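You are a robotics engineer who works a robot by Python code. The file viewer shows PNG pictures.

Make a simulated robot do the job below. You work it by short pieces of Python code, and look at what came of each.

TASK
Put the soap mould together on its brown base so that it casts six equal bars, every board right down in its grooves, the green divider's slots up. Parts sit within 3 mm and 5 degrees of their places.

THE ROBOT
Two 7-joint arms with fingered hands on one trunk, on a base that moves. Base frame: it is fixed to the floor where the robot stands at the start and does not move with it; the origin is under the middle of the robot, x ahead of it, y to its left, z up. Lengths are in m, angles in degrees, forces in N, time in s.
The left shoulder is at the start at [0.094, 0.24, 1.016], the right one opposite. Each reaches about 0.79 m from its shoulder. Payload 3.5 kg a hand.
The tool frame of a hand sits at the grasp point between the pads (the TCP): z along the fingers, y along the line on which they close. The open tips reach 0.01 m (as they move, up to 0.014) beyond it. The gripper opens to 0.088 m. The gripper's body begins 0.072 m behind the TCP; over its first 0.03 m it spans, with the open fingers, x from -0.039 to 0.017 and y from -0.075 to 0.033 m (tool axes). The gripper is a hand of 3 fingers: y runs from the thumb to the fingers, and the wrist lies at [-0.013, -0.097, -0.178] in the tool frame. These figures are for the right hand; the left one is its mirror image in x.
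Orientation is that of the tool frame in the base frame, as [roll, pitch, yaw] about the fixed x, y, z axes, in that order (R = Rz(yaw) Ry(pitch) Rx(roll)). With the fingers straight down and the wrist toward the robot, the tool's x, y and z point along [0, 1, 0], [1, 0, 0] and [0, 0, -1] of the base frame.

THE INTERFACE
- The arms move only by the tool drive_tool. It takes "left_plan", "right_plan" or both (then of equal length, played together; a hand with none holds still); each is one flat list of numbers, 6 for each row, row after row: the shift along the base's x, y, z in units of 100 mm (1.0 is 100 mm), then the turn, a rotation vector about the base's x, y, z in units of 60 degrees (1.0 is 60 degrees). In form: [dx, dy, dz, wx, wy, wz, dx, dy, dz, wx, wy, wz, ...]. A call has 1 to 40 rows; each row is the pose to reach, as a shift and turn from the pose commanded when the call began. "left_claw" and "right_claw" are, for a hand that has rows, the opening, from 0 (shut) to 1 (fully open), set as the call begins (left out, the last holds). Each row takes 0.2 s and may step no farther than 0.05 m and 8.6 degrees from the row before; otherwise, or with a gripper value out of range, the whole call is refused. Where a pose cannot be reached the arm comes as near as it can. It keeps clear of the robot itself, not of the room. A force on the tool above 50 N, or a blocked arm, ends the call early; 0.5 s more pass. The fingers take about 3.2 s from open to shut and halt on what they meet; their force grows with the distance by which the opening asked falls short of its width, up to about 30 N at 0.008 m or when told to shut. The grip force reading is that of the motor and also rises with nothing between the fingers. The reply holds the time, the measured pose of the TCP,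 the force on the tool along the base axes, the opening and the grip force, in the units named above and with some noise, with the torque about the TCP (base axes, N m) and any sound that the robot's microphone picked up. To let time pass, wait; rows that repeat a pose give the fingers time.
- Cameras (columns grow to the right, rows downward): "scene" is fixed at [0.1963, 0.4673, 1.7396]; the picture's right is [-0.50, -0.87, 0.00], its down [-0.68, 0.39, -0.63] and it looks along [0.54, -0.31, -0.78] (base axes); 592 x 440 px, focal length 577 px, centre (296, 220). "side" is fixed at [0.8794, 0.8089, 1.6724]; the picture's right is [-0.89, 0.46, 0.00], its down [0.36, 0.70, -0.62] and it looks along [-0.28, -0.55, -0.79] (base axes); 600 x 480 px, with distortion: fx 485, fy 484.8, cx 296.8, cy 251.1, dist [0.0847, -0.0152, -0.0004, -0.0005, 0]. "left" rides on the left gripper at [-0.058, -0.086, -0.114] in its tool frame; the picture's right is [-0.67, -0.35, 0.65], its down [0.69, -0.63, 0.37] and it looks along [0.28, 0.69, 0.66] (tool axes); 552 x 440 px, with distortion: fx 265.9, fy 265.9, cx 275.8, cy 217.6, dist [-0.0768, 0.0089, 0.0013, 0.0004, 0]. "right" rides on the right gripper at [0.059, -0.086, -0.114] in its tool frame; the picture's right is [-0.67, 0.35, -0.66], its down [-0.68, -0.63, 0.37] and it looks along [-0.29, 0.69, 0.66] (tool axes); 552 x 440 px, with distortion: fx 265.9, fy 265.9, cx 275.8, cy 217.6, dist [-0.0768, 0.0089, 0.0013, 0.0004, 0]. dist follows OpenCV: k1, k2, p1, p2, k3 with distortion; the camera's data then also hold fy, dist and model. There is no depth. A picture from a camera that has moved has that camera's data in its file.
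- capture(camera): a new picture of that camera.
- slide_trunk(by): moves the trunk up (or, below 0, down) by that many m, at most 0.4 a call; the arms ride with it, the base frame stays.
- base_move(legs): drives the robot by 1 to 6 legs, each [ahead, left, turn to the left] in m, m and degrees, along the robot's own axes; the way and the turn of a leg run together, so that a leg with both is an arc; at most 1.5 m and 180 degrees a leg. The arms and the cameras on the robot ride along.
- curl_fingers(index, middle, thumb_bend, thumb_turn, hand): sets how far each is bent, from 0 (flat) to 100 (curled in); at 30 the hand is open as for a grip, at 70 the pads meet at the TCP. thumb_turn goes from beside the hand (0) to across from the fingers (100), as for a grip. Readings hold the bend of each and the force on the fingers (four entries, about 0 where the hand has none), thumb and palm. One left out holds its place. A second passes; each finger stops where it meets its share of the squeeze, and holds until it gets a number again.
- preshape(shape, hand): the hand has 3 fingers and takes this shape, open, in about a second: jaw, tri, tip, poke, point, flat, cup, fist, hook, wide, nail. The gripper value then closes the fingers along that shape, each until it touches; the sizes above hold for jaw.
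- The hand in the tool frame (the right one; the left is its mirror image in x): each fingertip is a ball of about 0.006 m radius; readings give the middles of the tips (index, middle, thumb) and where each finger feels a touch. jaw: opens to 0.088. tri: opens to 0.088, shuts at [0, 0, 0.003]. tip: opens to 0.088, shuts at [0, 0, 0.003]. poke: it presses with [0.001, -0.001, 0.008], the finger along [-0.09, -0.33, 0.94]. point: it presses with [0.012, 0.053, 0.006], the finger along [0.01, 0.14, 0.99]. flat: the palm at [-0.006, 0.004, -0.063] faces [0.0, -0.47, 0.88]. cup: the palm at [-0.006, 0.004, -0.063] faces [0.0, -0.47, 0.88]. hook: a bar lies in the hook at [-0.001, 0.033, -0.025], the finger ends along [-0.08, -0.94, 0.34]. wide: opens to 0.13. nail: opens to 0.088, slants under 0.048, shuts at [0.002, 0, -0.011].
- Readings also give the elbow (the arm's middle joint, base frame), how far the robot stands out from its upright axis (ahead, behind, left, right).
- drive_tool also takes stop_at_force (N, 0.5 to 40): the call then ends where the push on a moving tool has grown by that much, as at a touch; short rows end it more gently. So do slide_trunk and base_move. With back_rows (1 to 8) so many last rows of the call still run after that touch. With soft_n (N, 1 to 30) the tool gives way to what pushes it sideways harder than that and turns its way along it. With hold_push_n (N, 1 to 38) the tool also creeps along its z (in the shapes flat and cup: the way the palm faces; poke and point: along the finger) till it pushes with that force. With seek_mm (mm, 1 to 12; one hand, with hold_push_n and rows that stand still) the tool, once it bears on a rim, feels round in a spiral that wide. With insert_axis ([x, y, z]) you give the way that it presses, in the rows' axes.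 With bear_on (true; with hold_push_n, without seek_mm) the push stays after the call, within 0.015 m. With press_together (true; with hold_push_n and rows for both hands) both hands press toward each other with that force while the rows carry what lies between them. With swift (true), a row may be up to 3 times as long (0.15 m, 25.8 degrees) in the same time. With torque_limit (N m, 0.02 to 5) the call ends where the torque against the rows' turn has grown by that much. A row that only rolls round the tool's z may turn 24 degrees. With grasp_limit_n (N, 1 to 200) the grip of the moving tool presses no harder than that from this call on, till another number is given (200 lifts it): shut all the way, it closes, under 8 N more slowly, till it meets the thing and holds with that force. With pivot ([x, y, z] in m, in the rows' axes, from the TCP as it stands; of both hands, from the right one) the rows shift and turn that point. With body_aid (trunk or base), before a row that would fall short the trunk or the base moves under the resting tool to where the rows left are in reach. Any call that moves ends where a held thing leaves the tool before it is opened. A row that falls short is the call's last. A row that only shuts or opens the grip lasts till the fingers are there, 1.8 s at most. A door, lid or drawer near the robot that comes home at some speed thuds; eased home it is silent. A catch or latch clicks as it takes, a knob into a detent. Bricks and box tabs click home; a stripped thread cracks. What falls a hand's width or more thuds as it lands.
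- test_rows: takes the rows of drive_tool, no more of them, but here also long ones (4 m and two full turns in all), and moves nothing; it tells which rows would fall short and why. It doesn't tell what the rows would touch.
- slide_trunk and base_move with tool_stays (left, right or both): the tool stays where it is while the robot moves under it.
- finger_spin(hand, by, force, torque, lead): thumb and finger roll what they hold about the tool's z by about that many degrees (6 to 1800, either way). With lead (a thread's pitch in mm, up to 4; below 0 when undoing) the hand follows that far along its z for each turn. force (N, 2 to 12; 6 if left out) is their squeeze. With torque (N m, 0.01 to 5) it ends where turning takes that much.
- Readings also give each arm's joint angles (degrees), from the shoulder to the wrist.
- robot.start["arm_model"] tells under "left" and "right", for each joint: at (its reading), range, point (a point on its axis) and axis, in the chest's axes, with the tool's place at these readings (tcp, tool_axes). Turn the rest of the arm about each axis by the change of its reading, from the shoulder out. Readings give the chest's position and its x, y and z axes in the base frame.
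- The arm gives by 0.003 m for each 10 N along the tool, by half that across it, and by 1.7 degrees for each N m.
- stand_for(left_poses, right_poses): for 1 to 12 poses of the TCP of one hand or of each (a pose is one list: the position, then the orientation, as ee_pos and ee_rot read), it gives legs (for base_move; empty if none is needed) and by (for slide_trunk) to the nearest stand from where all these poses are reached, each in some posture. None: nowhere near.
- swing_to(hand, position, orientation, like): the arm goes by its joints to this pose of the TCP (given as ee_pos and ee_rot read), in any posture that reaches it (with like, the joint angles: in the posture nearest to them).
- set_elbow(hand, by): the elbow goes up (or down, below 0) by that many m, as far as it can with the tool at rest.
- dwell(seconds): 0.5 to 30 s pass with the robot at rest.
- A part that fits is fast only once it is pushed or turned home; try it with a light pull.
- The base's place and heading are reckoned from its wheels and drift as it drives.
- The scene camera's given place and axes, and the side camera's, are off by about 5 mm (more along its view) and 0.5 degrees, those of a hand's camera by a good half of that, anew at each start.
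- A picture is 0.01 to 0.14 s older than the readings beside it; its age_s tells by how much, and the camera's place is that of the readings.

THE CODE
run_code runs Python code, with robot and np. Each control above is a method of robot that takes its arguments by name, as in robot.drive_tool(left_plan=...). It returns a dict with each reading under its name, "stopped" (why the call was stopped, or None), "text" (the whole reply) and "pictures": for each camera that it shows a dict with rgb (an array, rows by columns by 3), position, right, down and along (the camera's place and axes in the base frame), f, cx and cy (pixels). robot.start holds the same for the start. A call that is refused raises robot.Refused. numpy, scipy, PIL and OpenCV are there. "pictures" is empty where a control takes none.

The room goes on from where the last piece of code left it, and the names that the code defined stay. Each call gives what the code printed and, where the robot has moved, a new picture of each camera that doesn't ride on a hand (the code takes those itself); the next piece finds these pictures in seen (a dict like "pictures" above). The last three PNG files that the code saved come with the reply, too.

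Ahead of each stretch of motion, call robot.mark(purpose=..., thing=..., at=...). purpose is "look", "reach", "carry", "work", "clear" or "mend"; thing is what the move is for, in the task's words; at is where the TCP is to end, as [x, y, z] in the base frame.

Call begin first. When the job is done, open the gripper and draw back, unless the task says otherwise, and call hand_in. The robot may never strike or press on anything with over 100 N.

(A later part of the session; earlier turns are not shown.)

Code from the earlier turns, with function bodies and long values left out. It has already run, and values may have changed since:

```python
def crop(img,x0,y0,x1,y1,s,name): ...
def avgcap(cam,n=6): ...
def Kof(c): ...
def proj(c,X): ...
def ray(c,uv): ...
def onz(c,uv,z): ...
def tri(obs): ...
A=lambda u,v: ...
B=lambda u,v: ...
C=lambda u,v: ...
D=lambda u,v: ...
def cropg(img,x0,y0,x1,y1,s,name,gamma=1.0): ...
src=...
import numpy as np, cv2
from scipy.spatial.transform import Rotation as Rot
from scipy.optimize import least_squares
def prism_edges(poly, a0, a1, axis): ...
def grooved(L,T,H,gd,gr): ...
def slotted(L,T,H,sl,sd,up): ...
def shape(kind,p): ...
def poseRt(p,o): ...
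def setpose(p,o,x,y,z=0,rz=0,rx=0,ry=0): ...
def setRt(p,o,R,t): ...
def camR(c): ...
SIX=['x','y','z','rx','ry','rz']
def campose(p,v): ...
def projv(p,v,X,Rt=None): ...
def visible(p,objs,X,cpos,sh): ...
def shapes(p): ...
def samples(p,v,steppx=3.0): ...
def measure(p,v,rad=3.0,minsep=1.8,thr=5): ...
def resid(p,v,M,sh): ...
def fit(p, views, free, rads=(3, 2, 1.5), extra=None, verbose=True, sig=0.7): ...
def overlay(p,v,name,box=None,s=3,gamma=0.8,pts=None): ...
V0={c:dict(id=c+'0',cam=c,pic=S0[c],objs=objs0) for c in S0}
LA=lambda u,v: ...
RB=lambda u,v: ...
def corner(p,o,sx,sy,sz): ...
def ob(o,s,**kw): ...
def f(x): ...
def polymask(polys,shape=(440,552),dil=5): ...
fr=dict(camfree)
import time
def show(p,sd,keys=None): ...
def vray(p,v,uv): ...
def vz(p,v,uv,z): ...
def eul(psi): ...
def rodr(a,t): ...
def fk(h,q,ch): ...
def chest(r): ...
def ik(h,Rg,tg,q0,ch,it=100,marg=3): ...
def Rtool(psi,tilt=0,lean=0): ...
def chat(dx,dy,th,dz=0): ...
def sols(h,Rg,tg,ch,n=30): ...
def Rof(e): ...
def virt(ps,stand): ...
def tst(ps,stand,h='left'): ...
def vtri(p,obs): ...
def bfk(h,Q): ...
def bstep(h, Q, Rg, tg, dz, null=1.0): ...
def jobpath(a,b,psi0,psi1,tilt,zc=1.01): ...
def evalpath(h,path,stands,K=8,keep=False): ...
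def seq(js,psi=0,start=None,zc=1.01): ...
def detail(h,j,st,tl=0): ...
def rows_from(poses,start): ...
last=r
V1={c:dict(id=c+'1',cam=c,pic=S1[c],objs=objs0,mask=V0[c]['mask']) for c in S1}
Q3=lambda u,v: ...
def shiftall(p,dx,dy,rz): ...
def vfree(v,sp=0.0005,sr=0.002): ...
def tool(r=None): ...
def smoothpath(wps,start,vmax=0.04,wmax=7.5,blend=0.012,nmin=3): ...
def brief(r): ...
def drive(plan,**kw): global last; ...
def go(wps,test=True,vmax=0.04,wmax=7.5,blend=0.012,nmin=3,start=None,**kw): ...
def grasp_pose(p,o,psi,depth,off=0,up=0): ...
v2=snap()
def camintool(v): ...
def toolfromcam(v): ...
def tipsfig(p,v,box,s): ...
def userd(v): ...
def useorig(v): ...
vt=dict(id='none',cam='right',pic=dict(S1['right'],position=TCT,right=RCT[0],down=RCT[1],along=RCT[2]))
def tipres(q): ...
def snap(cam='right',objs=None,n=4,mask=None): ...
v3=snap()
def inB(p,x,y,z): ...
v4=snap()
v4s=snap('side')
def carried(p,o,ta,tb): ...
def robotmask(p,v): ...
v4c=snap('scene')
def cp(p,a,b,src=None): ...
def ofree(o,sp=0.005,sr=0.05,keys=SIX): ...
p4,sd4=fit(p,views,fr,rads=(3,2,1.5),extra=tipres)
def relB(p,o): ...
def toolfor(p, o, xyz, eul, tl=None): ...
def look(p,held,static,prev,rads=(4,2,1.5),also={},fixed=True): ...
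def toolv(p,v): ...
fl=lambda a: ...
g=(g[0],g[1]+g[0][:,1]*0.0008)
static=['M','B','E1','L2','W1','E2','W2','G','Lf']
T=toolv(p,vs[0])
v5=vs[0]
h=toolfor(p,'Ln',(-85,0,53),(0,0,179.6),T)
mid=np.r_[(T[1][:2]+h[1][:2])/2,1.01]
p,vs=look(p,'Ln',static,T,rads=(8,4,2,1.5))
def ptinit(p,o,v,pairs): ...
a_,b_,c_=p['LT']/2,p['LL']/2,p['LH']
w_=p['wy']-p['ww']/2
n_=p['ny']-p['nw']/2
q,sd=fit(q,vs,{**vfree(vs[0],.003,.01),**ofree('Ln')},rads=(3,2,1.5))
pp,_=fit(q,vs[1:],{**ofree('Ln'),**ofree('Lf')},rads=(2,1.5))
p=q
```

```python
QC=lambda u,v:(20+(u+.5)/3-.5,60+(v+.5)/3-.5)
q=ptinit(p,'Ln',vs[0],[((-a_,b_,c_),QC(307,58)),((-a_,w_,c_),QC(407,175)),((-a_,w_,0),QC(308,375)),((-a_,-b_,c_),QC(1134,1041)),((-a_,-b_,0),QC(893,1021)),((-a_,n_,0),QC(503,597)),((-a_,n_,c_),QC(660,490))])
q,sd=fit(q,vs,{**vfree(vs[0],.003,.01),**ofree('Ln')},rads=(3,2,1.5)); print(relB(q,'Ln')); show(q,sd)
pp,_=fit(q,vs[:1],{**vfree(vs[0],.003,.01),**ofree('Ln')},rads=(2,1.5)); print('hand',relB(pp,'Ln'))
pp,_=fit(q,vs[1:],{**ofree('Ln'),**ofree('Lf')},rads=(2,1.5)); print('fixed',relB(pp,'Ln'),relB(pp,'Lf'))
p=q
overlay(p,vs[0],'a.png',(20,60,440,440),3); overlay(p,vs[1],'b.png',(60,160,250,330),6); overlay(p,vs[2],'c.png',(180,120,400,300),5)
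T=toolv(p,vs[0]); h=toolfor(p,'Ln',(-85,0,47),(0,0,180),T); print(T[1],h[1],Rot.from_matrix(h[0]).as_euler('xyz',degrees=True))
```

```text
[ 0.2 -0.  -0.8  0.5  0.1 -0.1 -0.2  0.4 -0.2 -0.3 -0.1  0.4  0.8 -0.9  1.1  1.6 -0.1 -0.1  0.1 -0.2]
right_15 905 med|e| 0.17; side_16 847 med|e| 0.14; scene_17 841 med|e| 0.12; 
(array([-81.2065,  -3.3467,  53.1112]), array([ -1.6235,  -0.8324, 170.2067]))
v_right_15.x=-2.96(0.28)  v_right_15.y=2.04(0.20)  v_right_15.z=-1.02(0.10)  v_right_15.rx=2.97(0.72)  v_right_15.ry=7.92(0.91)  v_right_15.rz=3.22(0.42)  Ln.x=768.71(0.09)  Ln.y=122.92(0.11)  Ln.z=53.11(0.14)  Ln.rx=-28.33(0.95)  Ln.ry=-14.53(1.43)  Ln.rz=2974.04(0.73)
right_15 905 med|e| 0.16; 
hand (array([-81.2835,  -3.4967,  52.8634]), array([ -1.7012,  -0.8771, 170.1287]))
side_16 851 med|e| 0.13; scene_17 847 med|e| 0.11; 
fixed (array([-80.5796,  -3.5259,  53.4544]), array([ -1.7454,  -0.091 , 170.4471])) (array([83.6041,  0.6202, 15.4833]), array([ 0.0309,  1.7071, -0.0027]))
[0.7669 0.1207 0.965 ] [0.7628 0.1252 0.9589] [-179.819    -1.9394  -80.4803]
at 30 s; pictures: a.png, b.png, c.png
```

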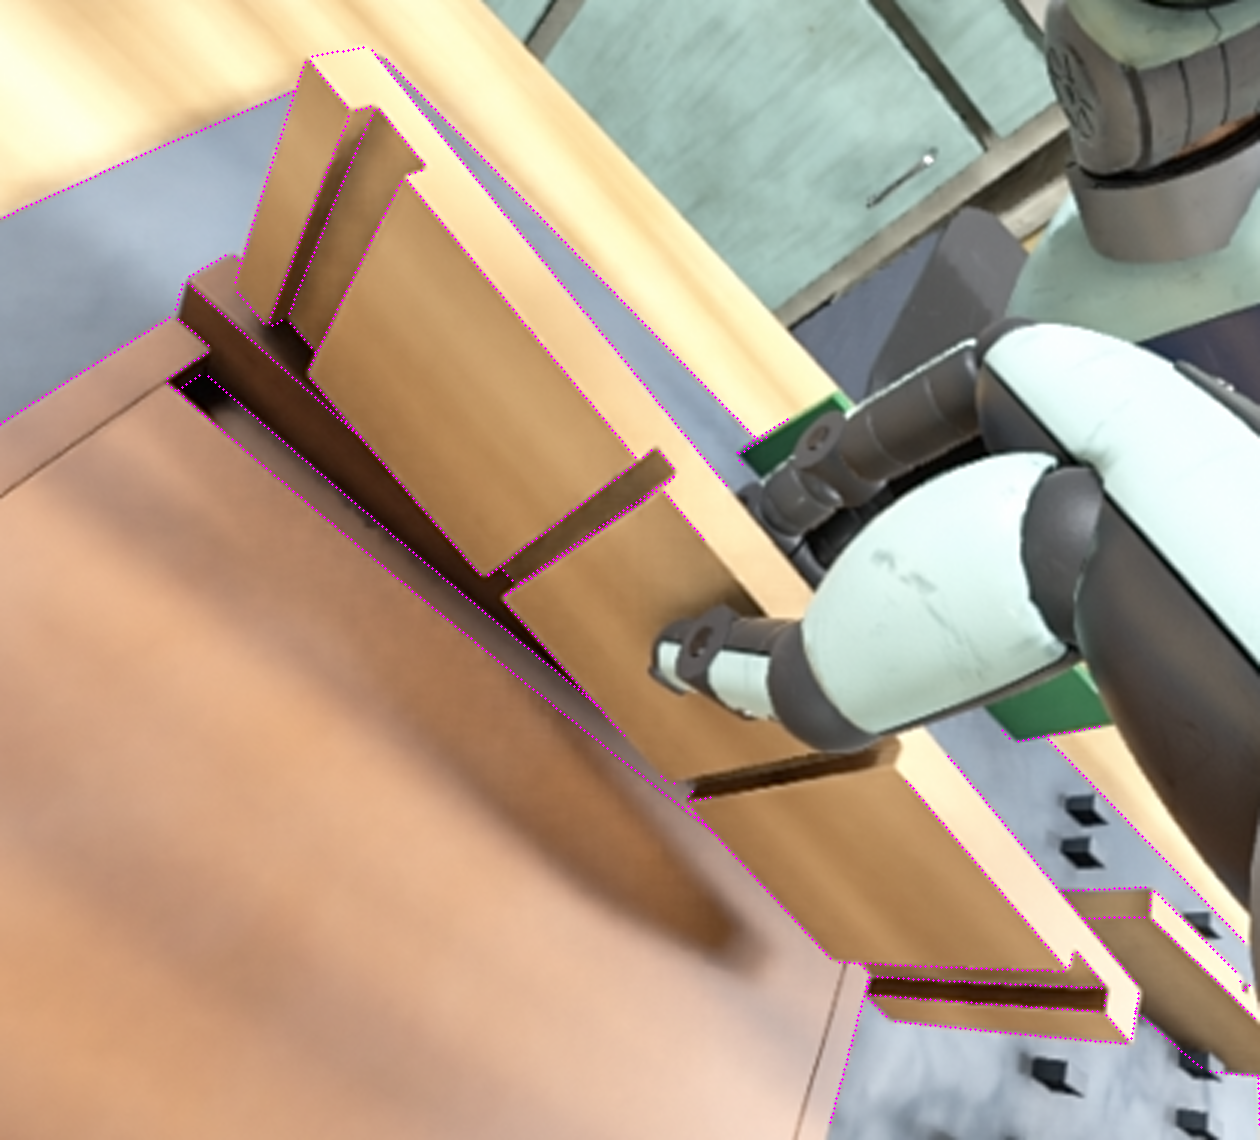

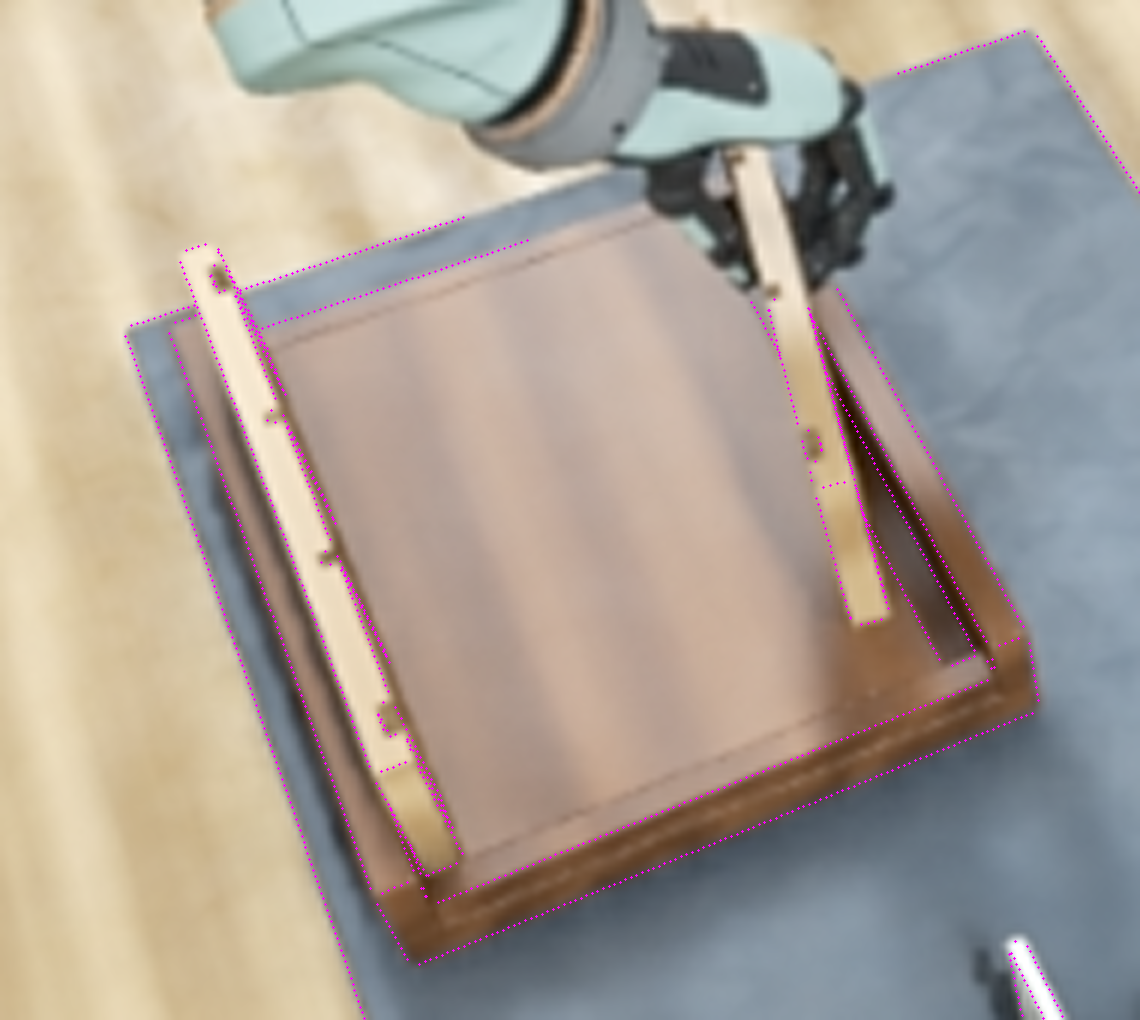

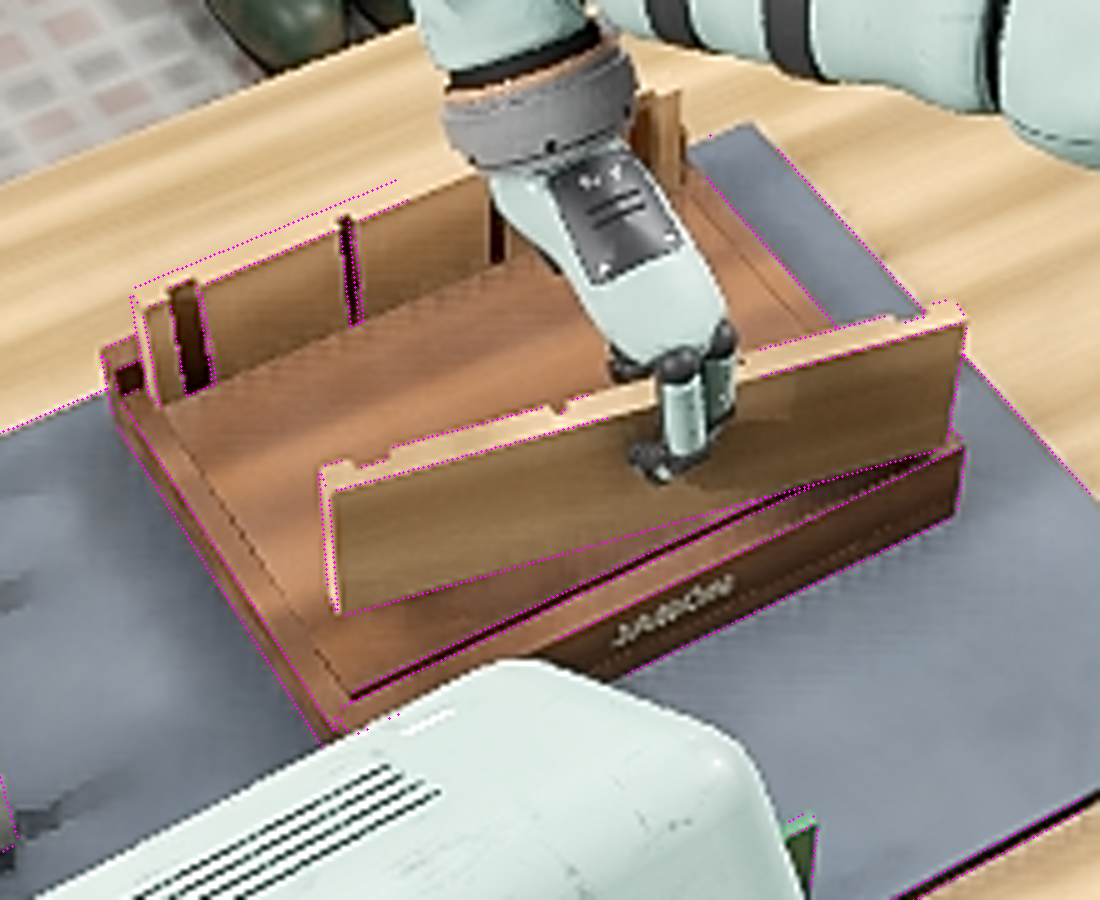

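```python
v6=vs; cp(p,'Ln','Ln6')
for v in v6: v['objs']=[o if o!='Ln' else 'Ln6' for o in v['objs']]
go([toolfor(p,'Ln',(-83.5,0,48),(0,0,180),T),toolfor(p,'Ln',(-84,0,32),(0,0,180),T)],start=T,vmax=0.007,wmax=3,blend=0.002)
p,vs=look(p,'Ln',static,tool(v6[0]['rd']),rads=(6,3,2,1.5))
overlay(p,vs[0],'a.png',(20,60,440,440),3)
```

```text
t 31.9 stopped: None | pos [0.7601, 0.1271, 0.9457] rot [-179.5, -2.0, -80.7] F [-0.5, -0.2, -2.6] T [-0.02, 0.03, -0.03] w 0.0034 gf 20.4
    right_bend: [69.0, 70.0, 66.0, 100.0]
    right_finger forces: [13.0, 7.9, 0.1, 0.0, 20.8, 0.0]
    right_fingertips: [[0.0046, 0.0074, 0.0034], [-0.0079, 0.0063, 0.0036], [0.0025, -0.0122, 0.0032]]
    right_touch: [[0.0053, 0.0034, 0.0037], [-0.0078, 0.002, 0.0033], [0.0004, -0.0081, 0.0027]]
    right_joint angles: [131.5, 62.8, -112.7, 82.6, -101.4, 144.3, -28.2]
    right joints allow a turn about the tool's z of: [150.0, -200.0]
    robot x, y, heading: [0.2537, 0.3905, -0.2]
    chest position: [0.3192, 0.3882, 1.0239]
right_18 780 med|e| 0.13; side_19 757 med|e| 0.14; scene_20 768 med|e| 0.12; 
view offs [0.44, -1.42, -1.05, -6.91, -5.72, -3.49]
Ln (array([-85.9402,   2.3475,  34.4628]), array([  0.1271,   2.0026, 179.2729])) sd [0.14, 0.23, 0.33, 1.1, 2.42, 0.93]
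at 32 s; pictures: scene, side, a.png
```

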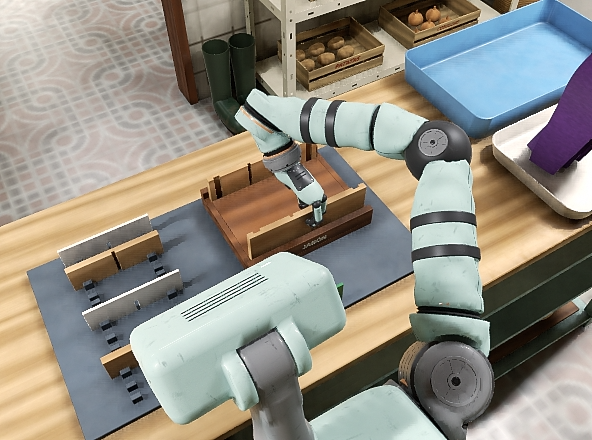

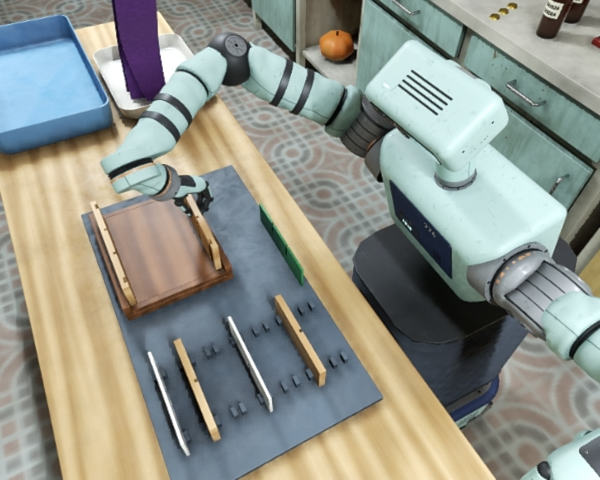

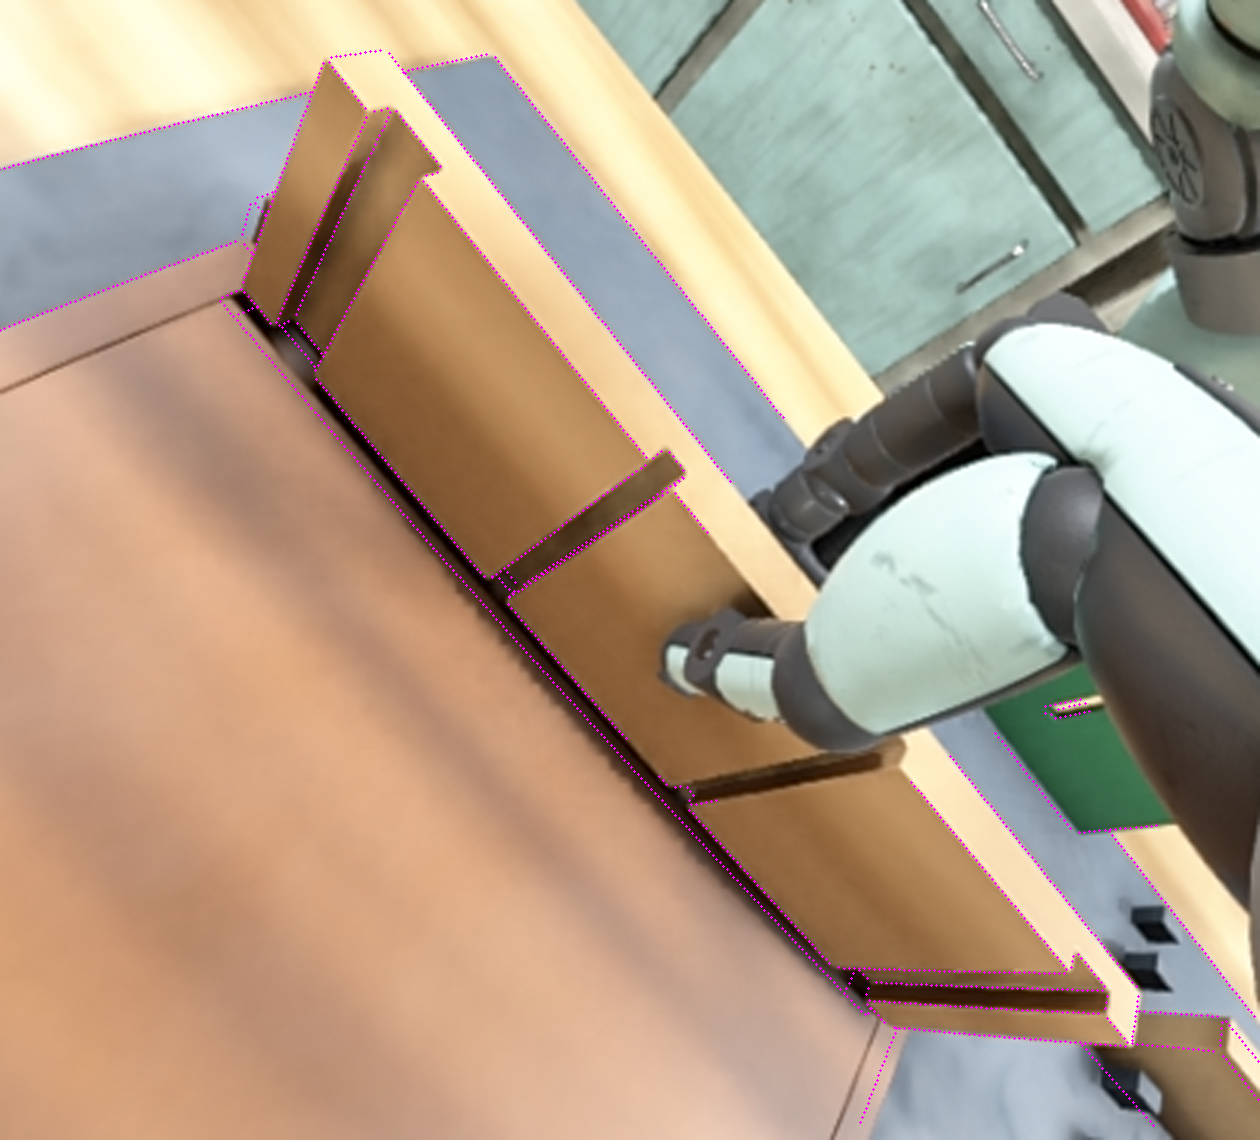

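```python
Bf=ofree('B',keys=['x','y','rz'])
print('B before',[p['B.'+k] for k in ('x','y','rz')])
pp,sd=fit(p,vs[1:],{**ofree('Ln'),**ofree('Lf'),**Bf},rads=(3,2,1.5)); print('fixed',relB(pp,'Ln'),relB(pp,'Lf'),[pp['B.'+k] for k in ('x','y','rz')])
q,sd=fit(pp,vs,{**vfree(vs[0],.003,.01),**ofree('Ln'),**ofree('Lf'),**Bf},rads=(6,4,3,2,1.5)); print(relB(q,'Ln')); show(q,sd)
overlay(q,vs[0],'a.png',(0,0,552,440),3); overlay(q,vs[1],'b.png',(60,160,250,330),6); overlay(q,vs[2],'c.png',(180,120,400,300),5)
```

```text
B before [np.float64(0.8499031710167955), np.float64(0.12653645069455186), np.float64(0.0033734096658452487)]
side_19 789 med|e| 0.12; scene_20 780 med|e| 0.10; 
fixed (array([-84.0718,   0.7611,  31.7664]), array([ -0.0162,   1.4298, 179.4425])) (array([83.7508,  0.4271, 15.4463]), array([ 0.0418,  1.6921, -0.0493])) [np.float64(0.8497694972839005), np.float64(0.12665404978050934), np.float64(0.004176771601613186)]
right_18 819 med|e| 0.12; side_19 783 med|e| 0.13; scene_20 782 med|e| 0.12; 
(array([-84.9391,   0.787 ,  31.9409]), array([  0.1666,   1.0644, 179.33  ]))
v_right_18.x=-4.52(0.36)  v_right_18.y=1.21(0.27)  v_right_18.z=-1.24(0.12)  v_right_18.rx=4.03(0.90)  v_right_18.ry=6.82(1.10)  v_right_18.rz=-0.59(0.42)  Ln.x=764.84(0.12)  Ln.y=127.35(0.18)  Ln.z=31.94(0.14)  Ln.rx=2.91(1.04)  Ln.ry=18.58(1.51)  Ln.rz=3132.32(0.87)  Lf.x=933.41(0.83)  Lf.y=127.43(0.45)  Lf.z=15.44(0.58)  Lf.rx=0.74(5.97)  Lf.ry=31.26(12.96)  Lf.rz=3.33(2.96)  B.x=849.79(0.11)  B.y=126.77(0.12)  B.rz=2.42(0.97)
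at 32 s; pictures: a.png, b.png, c.png
```

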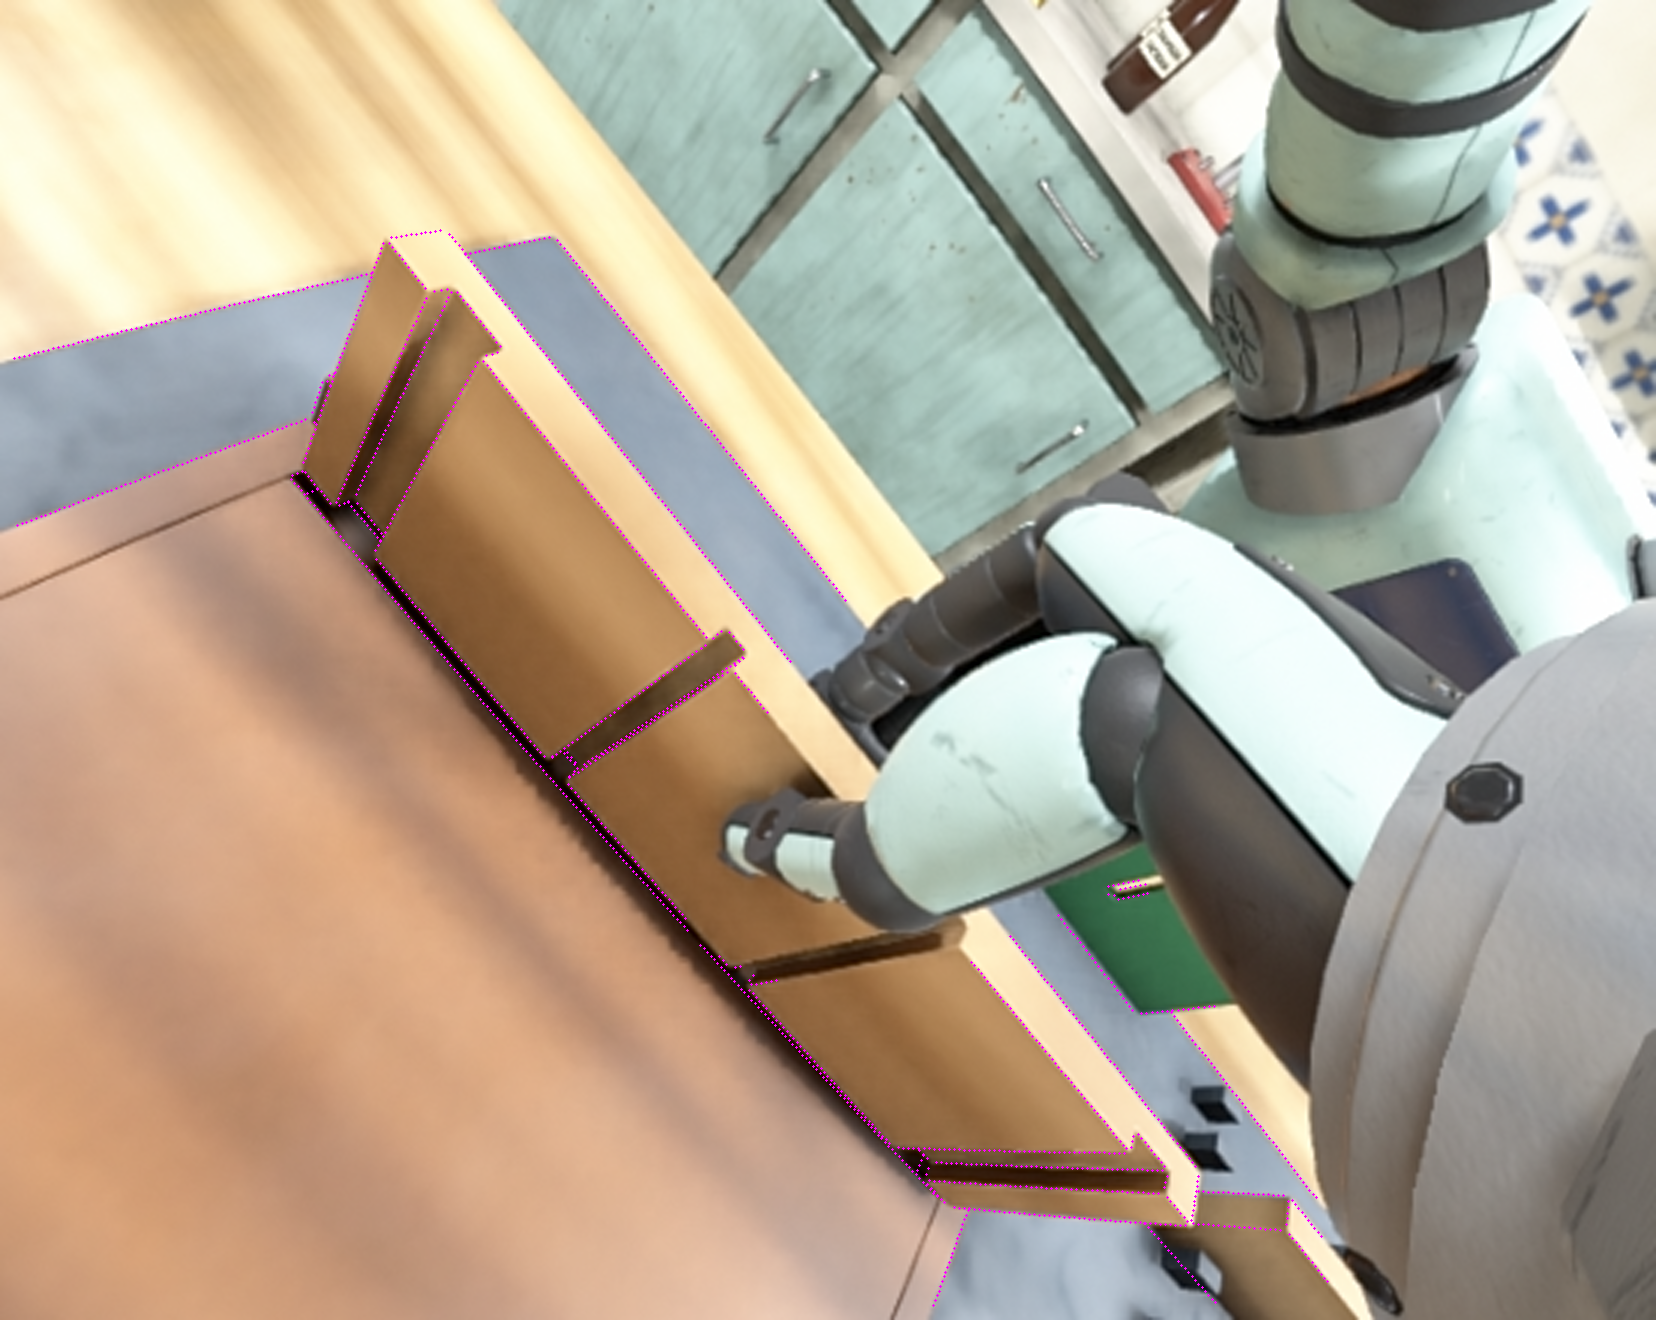

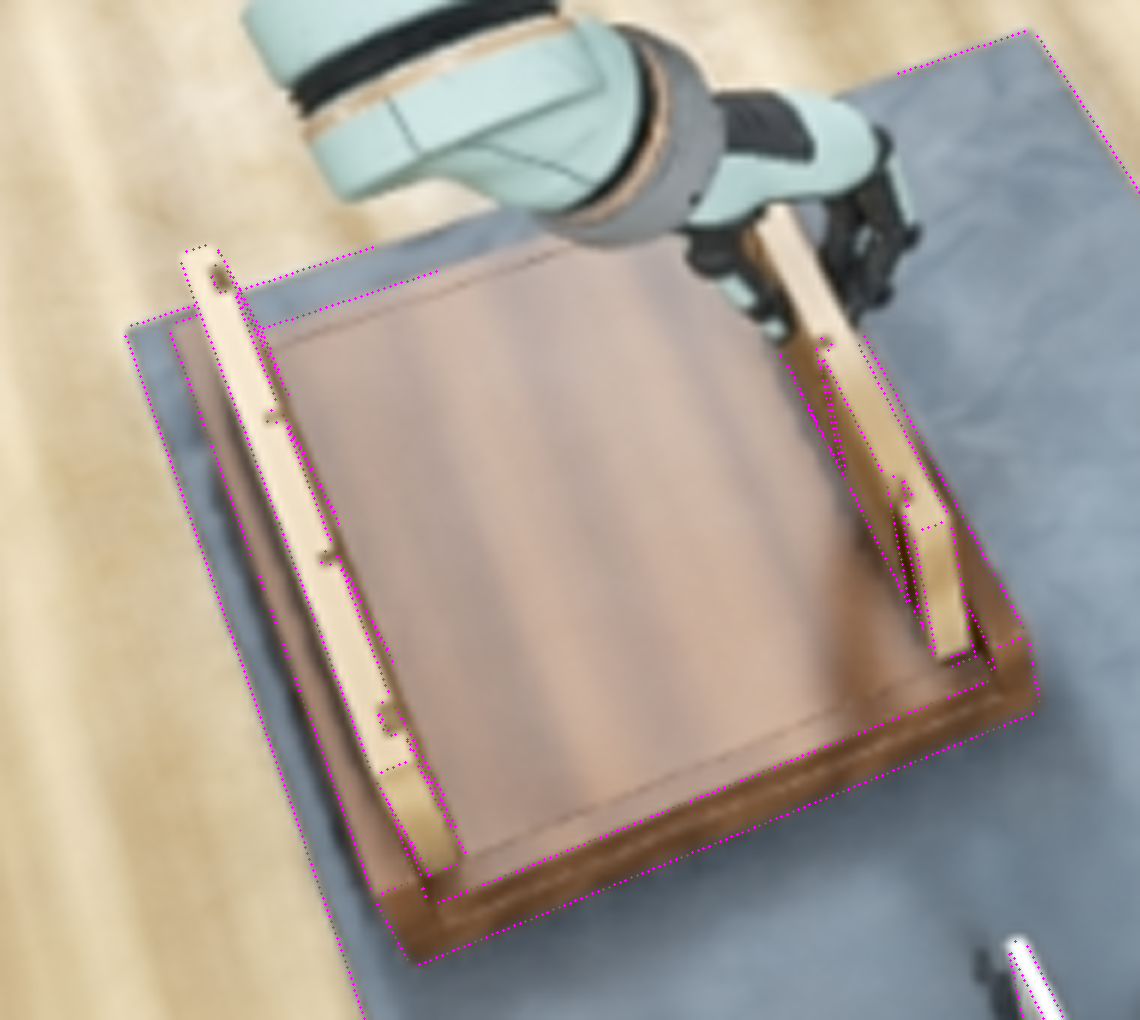

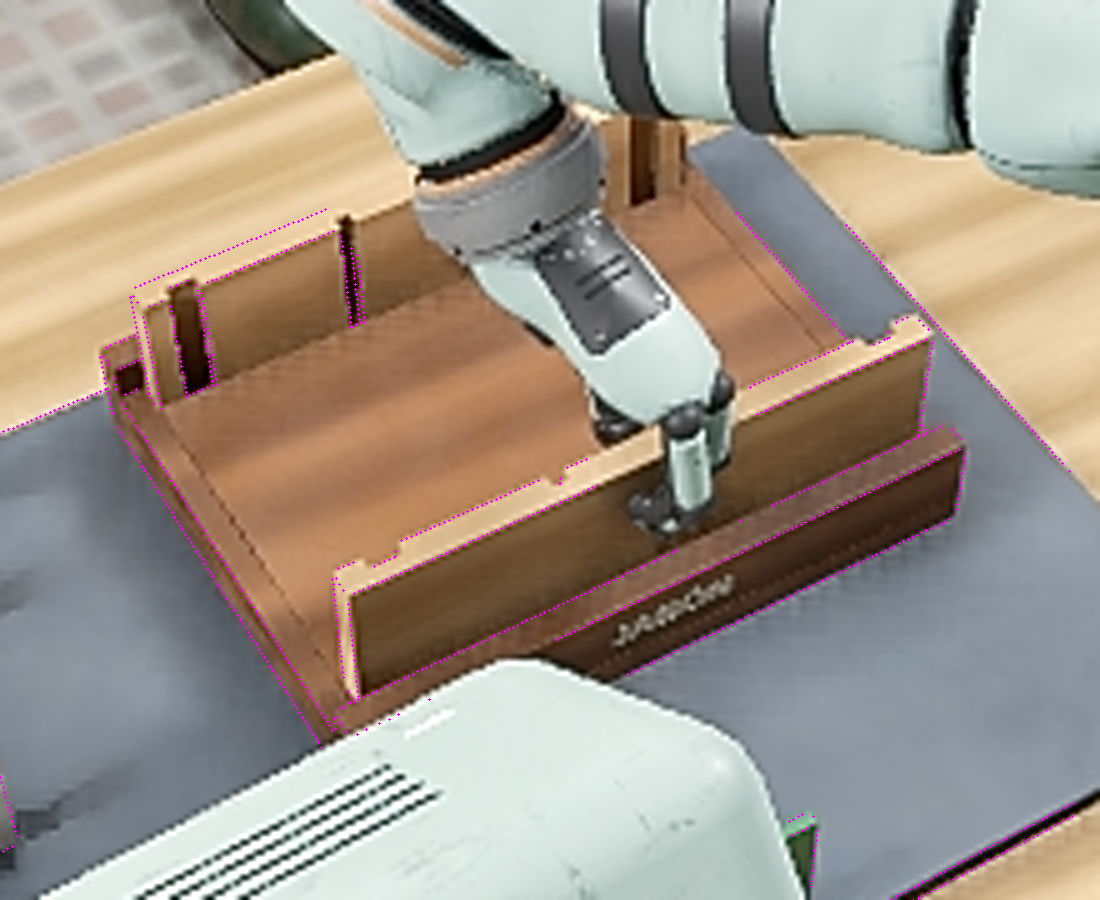

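```python
src=src.replace("        return E,Bx\ndef poseRt","        E=[([-g,e,f],[g,e,f]),([-g,-e,f],[g,-e,f])]+E\n        return E,Bx\ndef poseRt").replace("eH=p['eH']","eH=p['fH']")
src=src.replace("        gi=g[i]; k=","        gi=g[i]\n        if v['objs'][int(A[i,0])]=='B' and A[i,1]<2:\n            pr=np.pad(prof[i].mean(1),4,mode='edge'); gi=(pr[:-12]+pr[12:])/2-pr[6:-6]\n        k=")
open('vm.py','w').write(src); exec(src)
p=q; v7=vs; cp(p,'Ln','Ln7')
for v in v7: v['objs']=[o if o!='Ln' else 'Ln7' for o in v['objs']]
fr.pop('eH',None)
for v in (v2,v3,v4,v5,v6[0],v7[0]): fr.update(vfree(v,0.001,0.003))
fr.update(ofree('Ln6')); fr.update(ofree('Ln7')); fr.update(ofree('Lf',keys=['x','y','z','rz'])); p['Lf.ry']=0; p['Lf.rx']=0; p['Lf.x']+=0.002
cp(p,'Lh','Lh',p4)
views=list(V0.values())+[V1['right'],v2,v3,v4,v4s,v4c,v5]+v6+v7
t0=time.time(); p5,sd5=fit(p,views,fr,rads=(2,1.5),extra=lambda q:tipres(q)*0.7); print(time.time()-t0)
show(p5,sd5,[k for k in sd5 if not k.startswith(('cam_s','cam_l','v_left'))])
print(tipres(p5).round(1))
print(relB(p5,'Ln7'),relB(p5,'Lf'),'groove x',(p5['bW']/2-p5['rw']-p5['gw']/2)*1e3,'len',(p5['bL']-2*p5['ew'])*1e3)
```

```text
scene0 1461 med|e| 0.11; side0 1201 med|e| 0.13; left0 911 med|e| 0.26; right0 802 med|e| 0.14; right1 1461 med|e| 0.21; right_1 1372 med|e| 0.14; right_2 1473 med|e| 0.15; right_3 859 med|e| 0.12; side_4 994 med|e| 0.14; scene_5 880 med|e| 0.11; right_12 1344 med|e| 0.19; right_15 953 med|e| 0.11; side_16 878 med|e| 0.12; scene_17 837 med|e| 0.11; right_18 853 med|e| 0.10; side_19 809 med|e| 0.13; scene_20 829 med|e| 0.11; 
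28.032392501831055
cam_right.x=1.84(0.46)  cam_right.y=0.91(0.44)  cam_right.z=-4.36(0.77)  cam_right.rx=-1.68(1.40)  cam_right.ry=-3.46(1.13)  cam_right.rz=-6.19(1.37)  M.x=791.86(0.41)  M.y=273.94(0.42)  M.rz=4.32(1.78)  B.x=848.70(0.50)  B.y=127.56(0.50)  B.rz=3.62(1.83)  L1.x=647.68(0.53)  L1.y=452.84(0.47)  L1.rz=3.85(1.81)  E1.x=695.56(0.52)  E1.y=453.30(0.47)  E1.rz=3.90(1.83)  L2.x=743.80(0.52)  L2.y=453.39(0.46)  L2.rz=3.62(1.82)  W1.x=791.47(0.53)  W1.y=453.57(0.50)  W1.rz=3.71(2.03)  E2.x=887.39(0.57)  E2.y=454.19(0.56)  E2.rz=3.72(2.05)  W2.x=935.23(0.61)  W2.y=454.32(0.63)  W2.rz=4.69(2.14)  G.x=627.74(0.43)  G.y=240.95(0.44)  G.rz=-10.66(1.90)  LL=237.39(0.38)  LT=12.03(0.03)  LH=67.47(0.12)  gd=4.95(0.04)  wy=101.09(0.16)  ww=13.15(0.05)  ny=32.61(0.07)  nw=5.91(0.06)  EL=167.31(0.29)  EH=55.61(0.11)  WL=167.20(0.35)  WT=5.20(0.05)  WH=55.55(0.12)  sw=6.54(0.31)  sd=27.56(0.72)  GL=196.78(0.43)  mW=359.10(0.56)  mL=658.22(1.00)  mT=9.93(0.11)  bW=211.27(0.35)  bL=261.35(0.41)  bH=42.62(0.13)  rw=12.79(0.11)  gw=13.51(0.11)  ew=11.09(0.06)  fH=27.46(0.12)  gH=15.43(0.26)  zm=862.43(0.81)  F.x=9.16(0.93)  F.y=8.19(1.18)  F.rz=-3.18(2.02)  v_right0.x=0.05(0.45)  v_right0.y=-0.10(0.48)  v_right0.z=-0.36(0.45)  v_right0.rx=-0.97(1.43)  v_right0.ry=-1.05(1.27)  v_right0.rz=-0.25(1.42)  v_right1.x=0.34(0.36)  v_right1.y=-0.03(0.36)  v_right1.z=-0.06(0.35)  v_right1.rx=-0.47(1.01)  v_right1.ry=-1.18(1.04)  v_right1.rz=-1.23(1.00)  v_right_1.x=0.25(0.41)  v_right_1.y=-0.64(0.40)  v_right_1.z=0.84(0.35)  v_right_1.rx=-0.12(1.04)  v_right_1.ry=-0.99(1.08)  v_right_1.rz=0.13(1.01)  v_right_2.x=-0.02(0.43)  v_right_2.y=0.08(0.41)  v_right_2.z=-0.29(0.35)  v_right_2.rx=0.24(1.07)  v_right_2.ry=-0.83(1.10)  v_right_2.rz=-0.09(1.02)  v_right_3.x=-0.05(0.55)  v_right_3.y=-0.66(0.65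)  v_right_3.z=-0.46(0.56)  v_right_3.rx=1.20(1.59)  v_right_3.ry=2.78(1.70)  v_right_3.rz=-0.45(1.14)  Lg.x=647.73(0.54)  Lg.y=452.79(0.48)  Lg.z=0.04(0.13)  Lg.rx=0.37(1.07)  Lg.ry=-15.59(1.42)  Lg.rz=-5.54(1.90)  Lh.x=935.49(0.57)  Lh.y=127.70(0.58)  Lh.z=53.94(0.20)  Lh.rx=0.44(1.49)  Lh.ry=2.50(1.96)  Lh.rz=13.99(2.07)  v_right_12.x=1.55(0.41)  v_right_12.y=-0.58(0.38)  v_right_12.z=-0.19(0.37)  v_right_12.rx=-2.24(1.02)  v_right_12.ry=-4.35(1.05)  v_right_12.rz=-1.30(1.01)  v_right_15.x=-0.08(0.57)  v_right_15.y=1.13(0.58)  v_right_15.z=0.98(0.56)  v_right_15.rx=1.47(1.13)  v_right_15.ry=4.30(1.24)  v_right_15.rz=2.51(1.04)  v_right_18.x=-1.97(0.58)  v_right_18.y=0.60(0.57)  v_right_18.z=0.43(0.56)  v_right_18.rx=3.06(1.15)  v_right_18.ry=3.75(1.30)  v_right_18.rz=-0.99(1.04)  Ln6.x=767.58(0.47)  Ln6.y=123.88(0.46)  Ln6.z=53.51(0.17)  Ln6.rx=-28.01(0.95)  Ln6.ry=-11.30(1.46)  Ln6.rz=2974.11(1.92)  Ln7.x=763.96(0.47)  Ln7.y=128.12(0.45)  Ln7.z=32.25(0.16)  Ln7.rx=3.44(1.01)  Ln7.ry=21.28(1.54)  Ln7.rz=3132.52(1.94)  Lf.x=934.35(0.59)  Lf.y=127.95(0.65)  Lf.z=15.59(0.38)  Lf.rz=3.10(2.86)
[-0.2 -0.  -0.6  0.2 -1.   0.6  0.2  0.6  0.7 -0.4]
(array([-84.7419,   0.8684,  32.248 ]), array([  0.1971,   1.2193, 179.2728])) (array([85.6499,  0.0833, 15.5932]), array([ 0.    ,  0.    , -0.0296])) groove x 86.0910120835593 len 239.17254577669794
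at 32 s; pictures: none, as the robot has not moved
```

```python
p=p5; cp(p,'Ln7','Ln'); T=toolv(p,v7[0])
def look(p,held,static,prev,also={},rads=(7,5,3,2,1.5),init=None):
    ob_=static+([held] if held else []); vs=[snap('right',ob_)]
    q=carried(p,held,prev,tool()) if held else dict(p)
    # hand camera first: background and held part
    q,_=fit(q,vs,{**vfree(vs[0],.001,.003),**(ofree(held) if held else {})},rads=rads,verbose=False)
    if held: print('hand only',*relB(q,held))
    for c in ('side','scene'):
        v=snap(c,ob_); v['mask']=robotmask(q,v); vs.append(v)
    q,sd=fit(q,vs,{**vfree(vs[0],.0015,.004),**(ofree(held) if held else {}),**also},rads=(3,2,1.5))
    print('view offs',[round(float(q['v_%s.%s'%(vs[0]['id'],k)]*1e3),2) for k in SIX])
    if held:
        pp,_=fit(q,vs[1:],ofree(held),rads=(2,1.5),verbose=False); print('fixed only',*relB(pp,held))
        print(held,*relB(q,held),'sd',[round(float(sd[held+'.'+k]*1e3),2) for k in SIX])
    for o in sorted({k.split('.')[0] for k in also if '.' in k}): print(o,*(relB(q,o) if o!='B' else [round(float(q['B.'+k]),5) for k in ('x','y','rz')]),'sd',[round(float(sd[k]*1e3),2) for k in sd if k.startswith(o+'.')])
    return q,vs
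go([toolfor(p,'Ln',(-86.3,0.05,30),(0,0,180),T),toolfor(p,'Ln',(-86.3,0.05,13.7),(0,0,180),T)],start=T,vmax=0.0035,wmax=1,blend=0.0007,stop_at_force=4)
p,vs=look(p,'Ln',static,T,also=Bf)
overlay(p,vs[0],'a.png',(20,60,440,440),3)
```

```text
t 33.4 stopped: stopped in row 5 (right hand): the force on the tool changed by as much as was asked; the commanded pose now lies on the row's line, as far along as the tool got | pos [0.7597, 0.1264, 0.9386] rot [179.6, -1.4, -79.7] F [0.0, -0.2, 0.1] T [-0.02, 0.0, -0.01] w 0.0039 gf 19.7
    right_bend: [69.0, 70.0, 65.0, 100.0]
    right_finger forces: [12.9, 8.0, 0.1, 0.1, 20.6, 0.0]
    right_fingertips: [[0.0046, 0.0074, 0.0034], [-0.0079, 0.0063, 0.0036], [0.0004, -0.0127, 0.003]]
    right_touch: [[0.0048, 0.0045, 0.0035], [-0.0068, 0.0017, 0.0036], [0.0006, -0.0072, 0.003]]
    right_joint angles: [131.1, 62.2, -113.2, 82.0, -101.4, 144.4, -29.9]
    right joints allow a turn about the tool's z of: [150.0, -190.0]
    robot x, y, heading: [0.2537, 0.3905, -0.2]
    chest position: [0.3191, 0.3883, 1.0238]
    stopped in row 5 (right hand): the force on the tool changed by as much as was asked; the commanded pose now lies on the row's line, as far along as the tool got
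hand only [-85.0331   1.0315  27.5475] [   0.5071    0.3242 -179.1579]
right_21 796 med|e| 0.09; side_22 799 med|e| 0.13; scene_23 812 med|e| 0.11; 
view offs [-0.52, 0.6, -1.73, 0.89, 3.87, 0.95]
fixed only [-84.2128   0.9163  27.023 ] [   0.2697    0.2805 -178.8482]
Ln [-84.7731   1.0415  27.6247] [   0.5312    0.2602 -179.1161] sd [0.12, 0.15, 0.11, 0.99, 1.39, 0.82]
B 0.84858 0.12761 0.00364 sd [0.11, 0.11, 1.04]
at 33 s; pictures: scene, side, a.png
```

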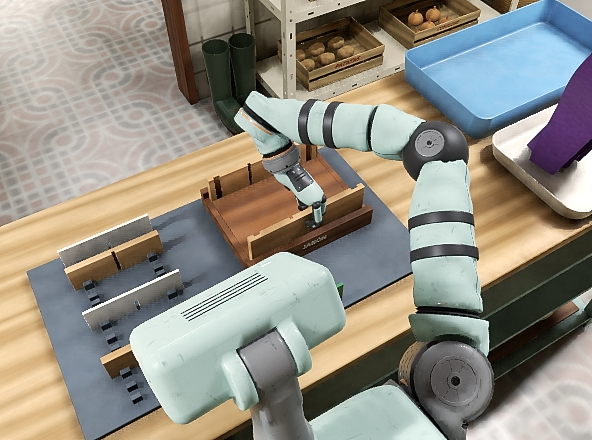

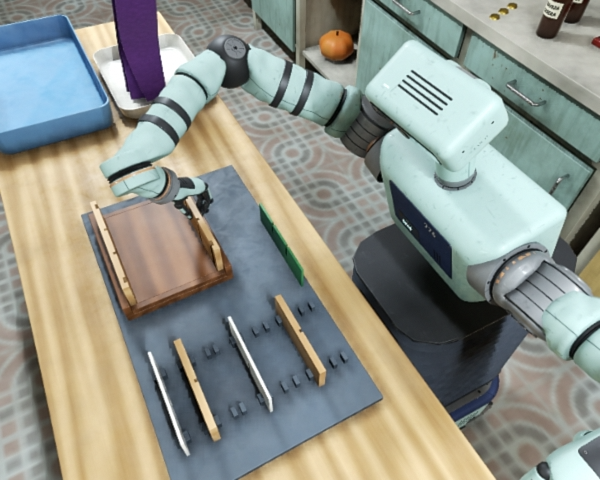

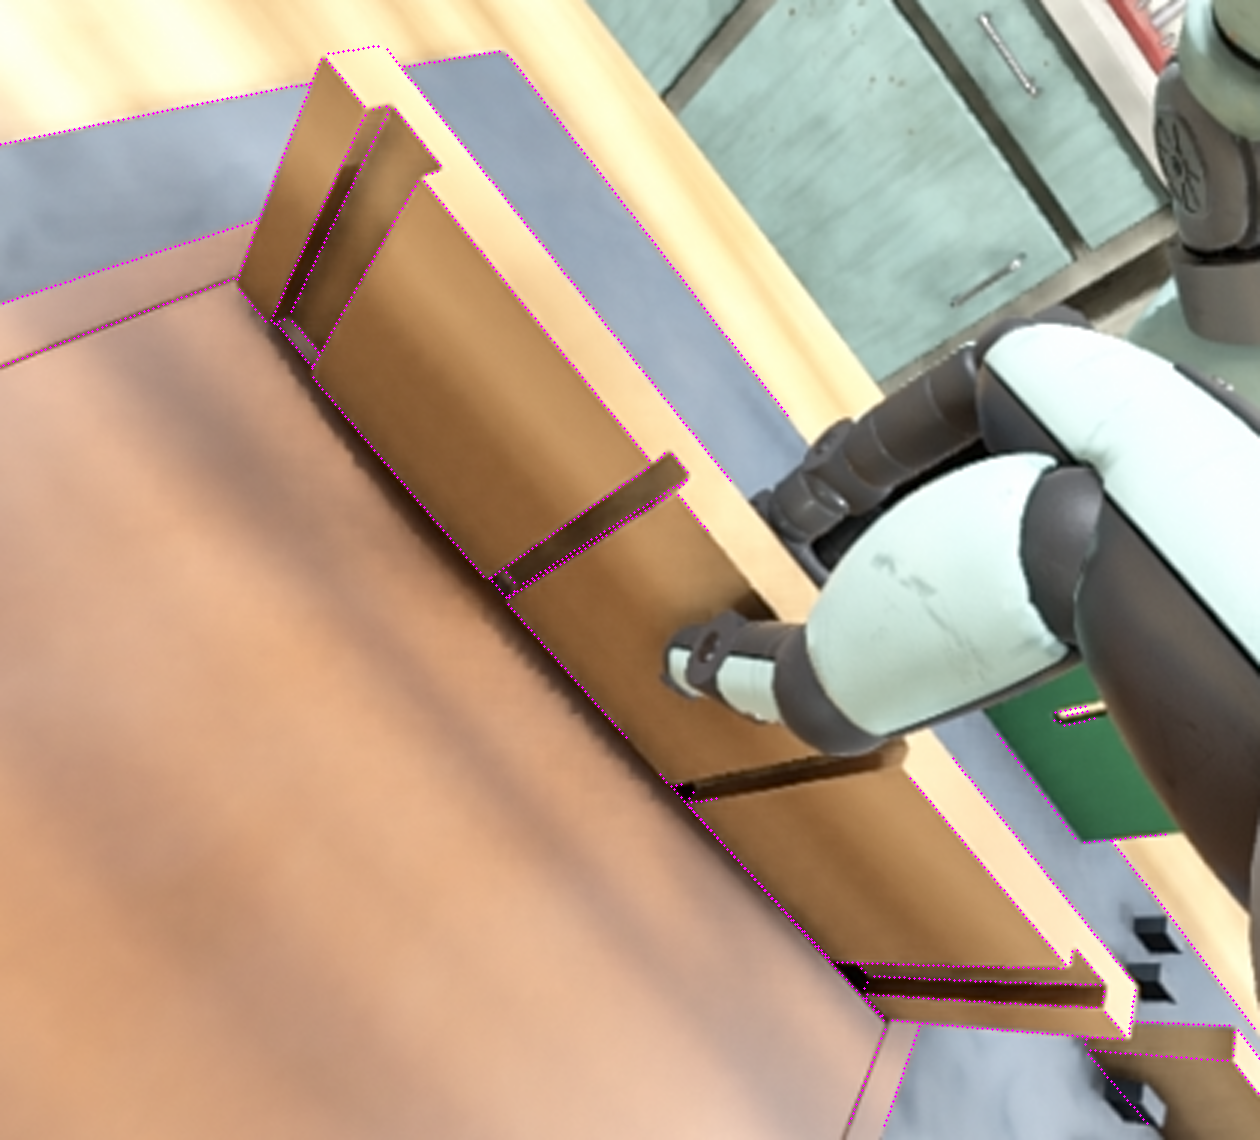

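```python
T=toolv(p,vs[0]); print(T[1],Rot.from_matrix(T[0]).as_euler('xyz',degrees=True))
h=toolfor(p,'Ln',(-87.0,0.0,29.3),(0,0,180),T); print(h[1],Rot.from_matrix(h[0]).as_euler('xyz',degrees=True))
go([toolfor(p,'Ln',(-85.3,0.8,29.8),(0.1,0.2,180.7),T),h],start=T,vmax=0.002,wmax=1,blend=0.0005)
p,vs=look(p,'Ln',static,T,also=Bf)
T=toolv(p,vs[0]); print(T[1],Rot.from_matrix(T[0]).as_euler('xyz',degrees=True))
```

```text
[0.7611 0.1266 0.9396] [179.4002  -1.3168 -79.7836]
[0.7591 0.1251 0.9412] [179.2274  -0.751  -80.6632]
t 35.0 stopped: None | pos [0.7582, 0.125, 0.9391] rot [179.7, -1.1, -80.7] F [0.6, 0.6, -1.0] T [0.01, 0.0, -0.08] w 0.0039 gf 20.4
    right_bend: [69.0, 70.0, 65.0, 100.0]
    right_finger forces: [12.5, 7.8, 0.1, 0.0, 20.7, 0.0]
    right_fingertips: [[0.0046, 0.0074, 0.0034], [-0.0079, 0.0063, 0.0036], [0.0002, -0.0121, 0.0028]]
    right_touch: [[0.0057, 0.004, 0.0027], [-0.0068, 0.0026, 0.0026], [0.0001, -0.0094, 0.0029]]
    right_joint angles: [131.0, 63.0, -112.9, 82.4, -100.9, 144.4, -29.1]
    right joints allow a turn about the tool's z of: [150.0, -190.0]
    robot x, y, heading: [0.2537, 0.3905, -0.2]
    chest position: [0.3193, 0.3882, 1.0238]
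hand only [-86.4992   0.5157  28.5199] [  0.015    1.1387 179.9904]
right_24 916 med|e| 0.08; side_25 791 med|e| 0.13; scene_26 817 med|e| 0.11; 
view offs [0.14, 0.39, -1.57, 3.45, 6.02, 1.0]
fixed only [-85.8473   0.2086  28.2486] [  -0.003     1.2448 -179.7712]
Ln [-86.4587   0.5142  28.6159] [   0.0551    1.0973 -179.9252] sd [0.11, 0.14, 0.11, 0.98, 1.34, 0.8]
B 0.8486 0.12762 0.00253 sd [0.1, 0.1, 0.72]
[0.7587 0.1253 0.9408] [179.3151  -0.9922 -80.7342]
at 35 s; pictures: scene, side
```

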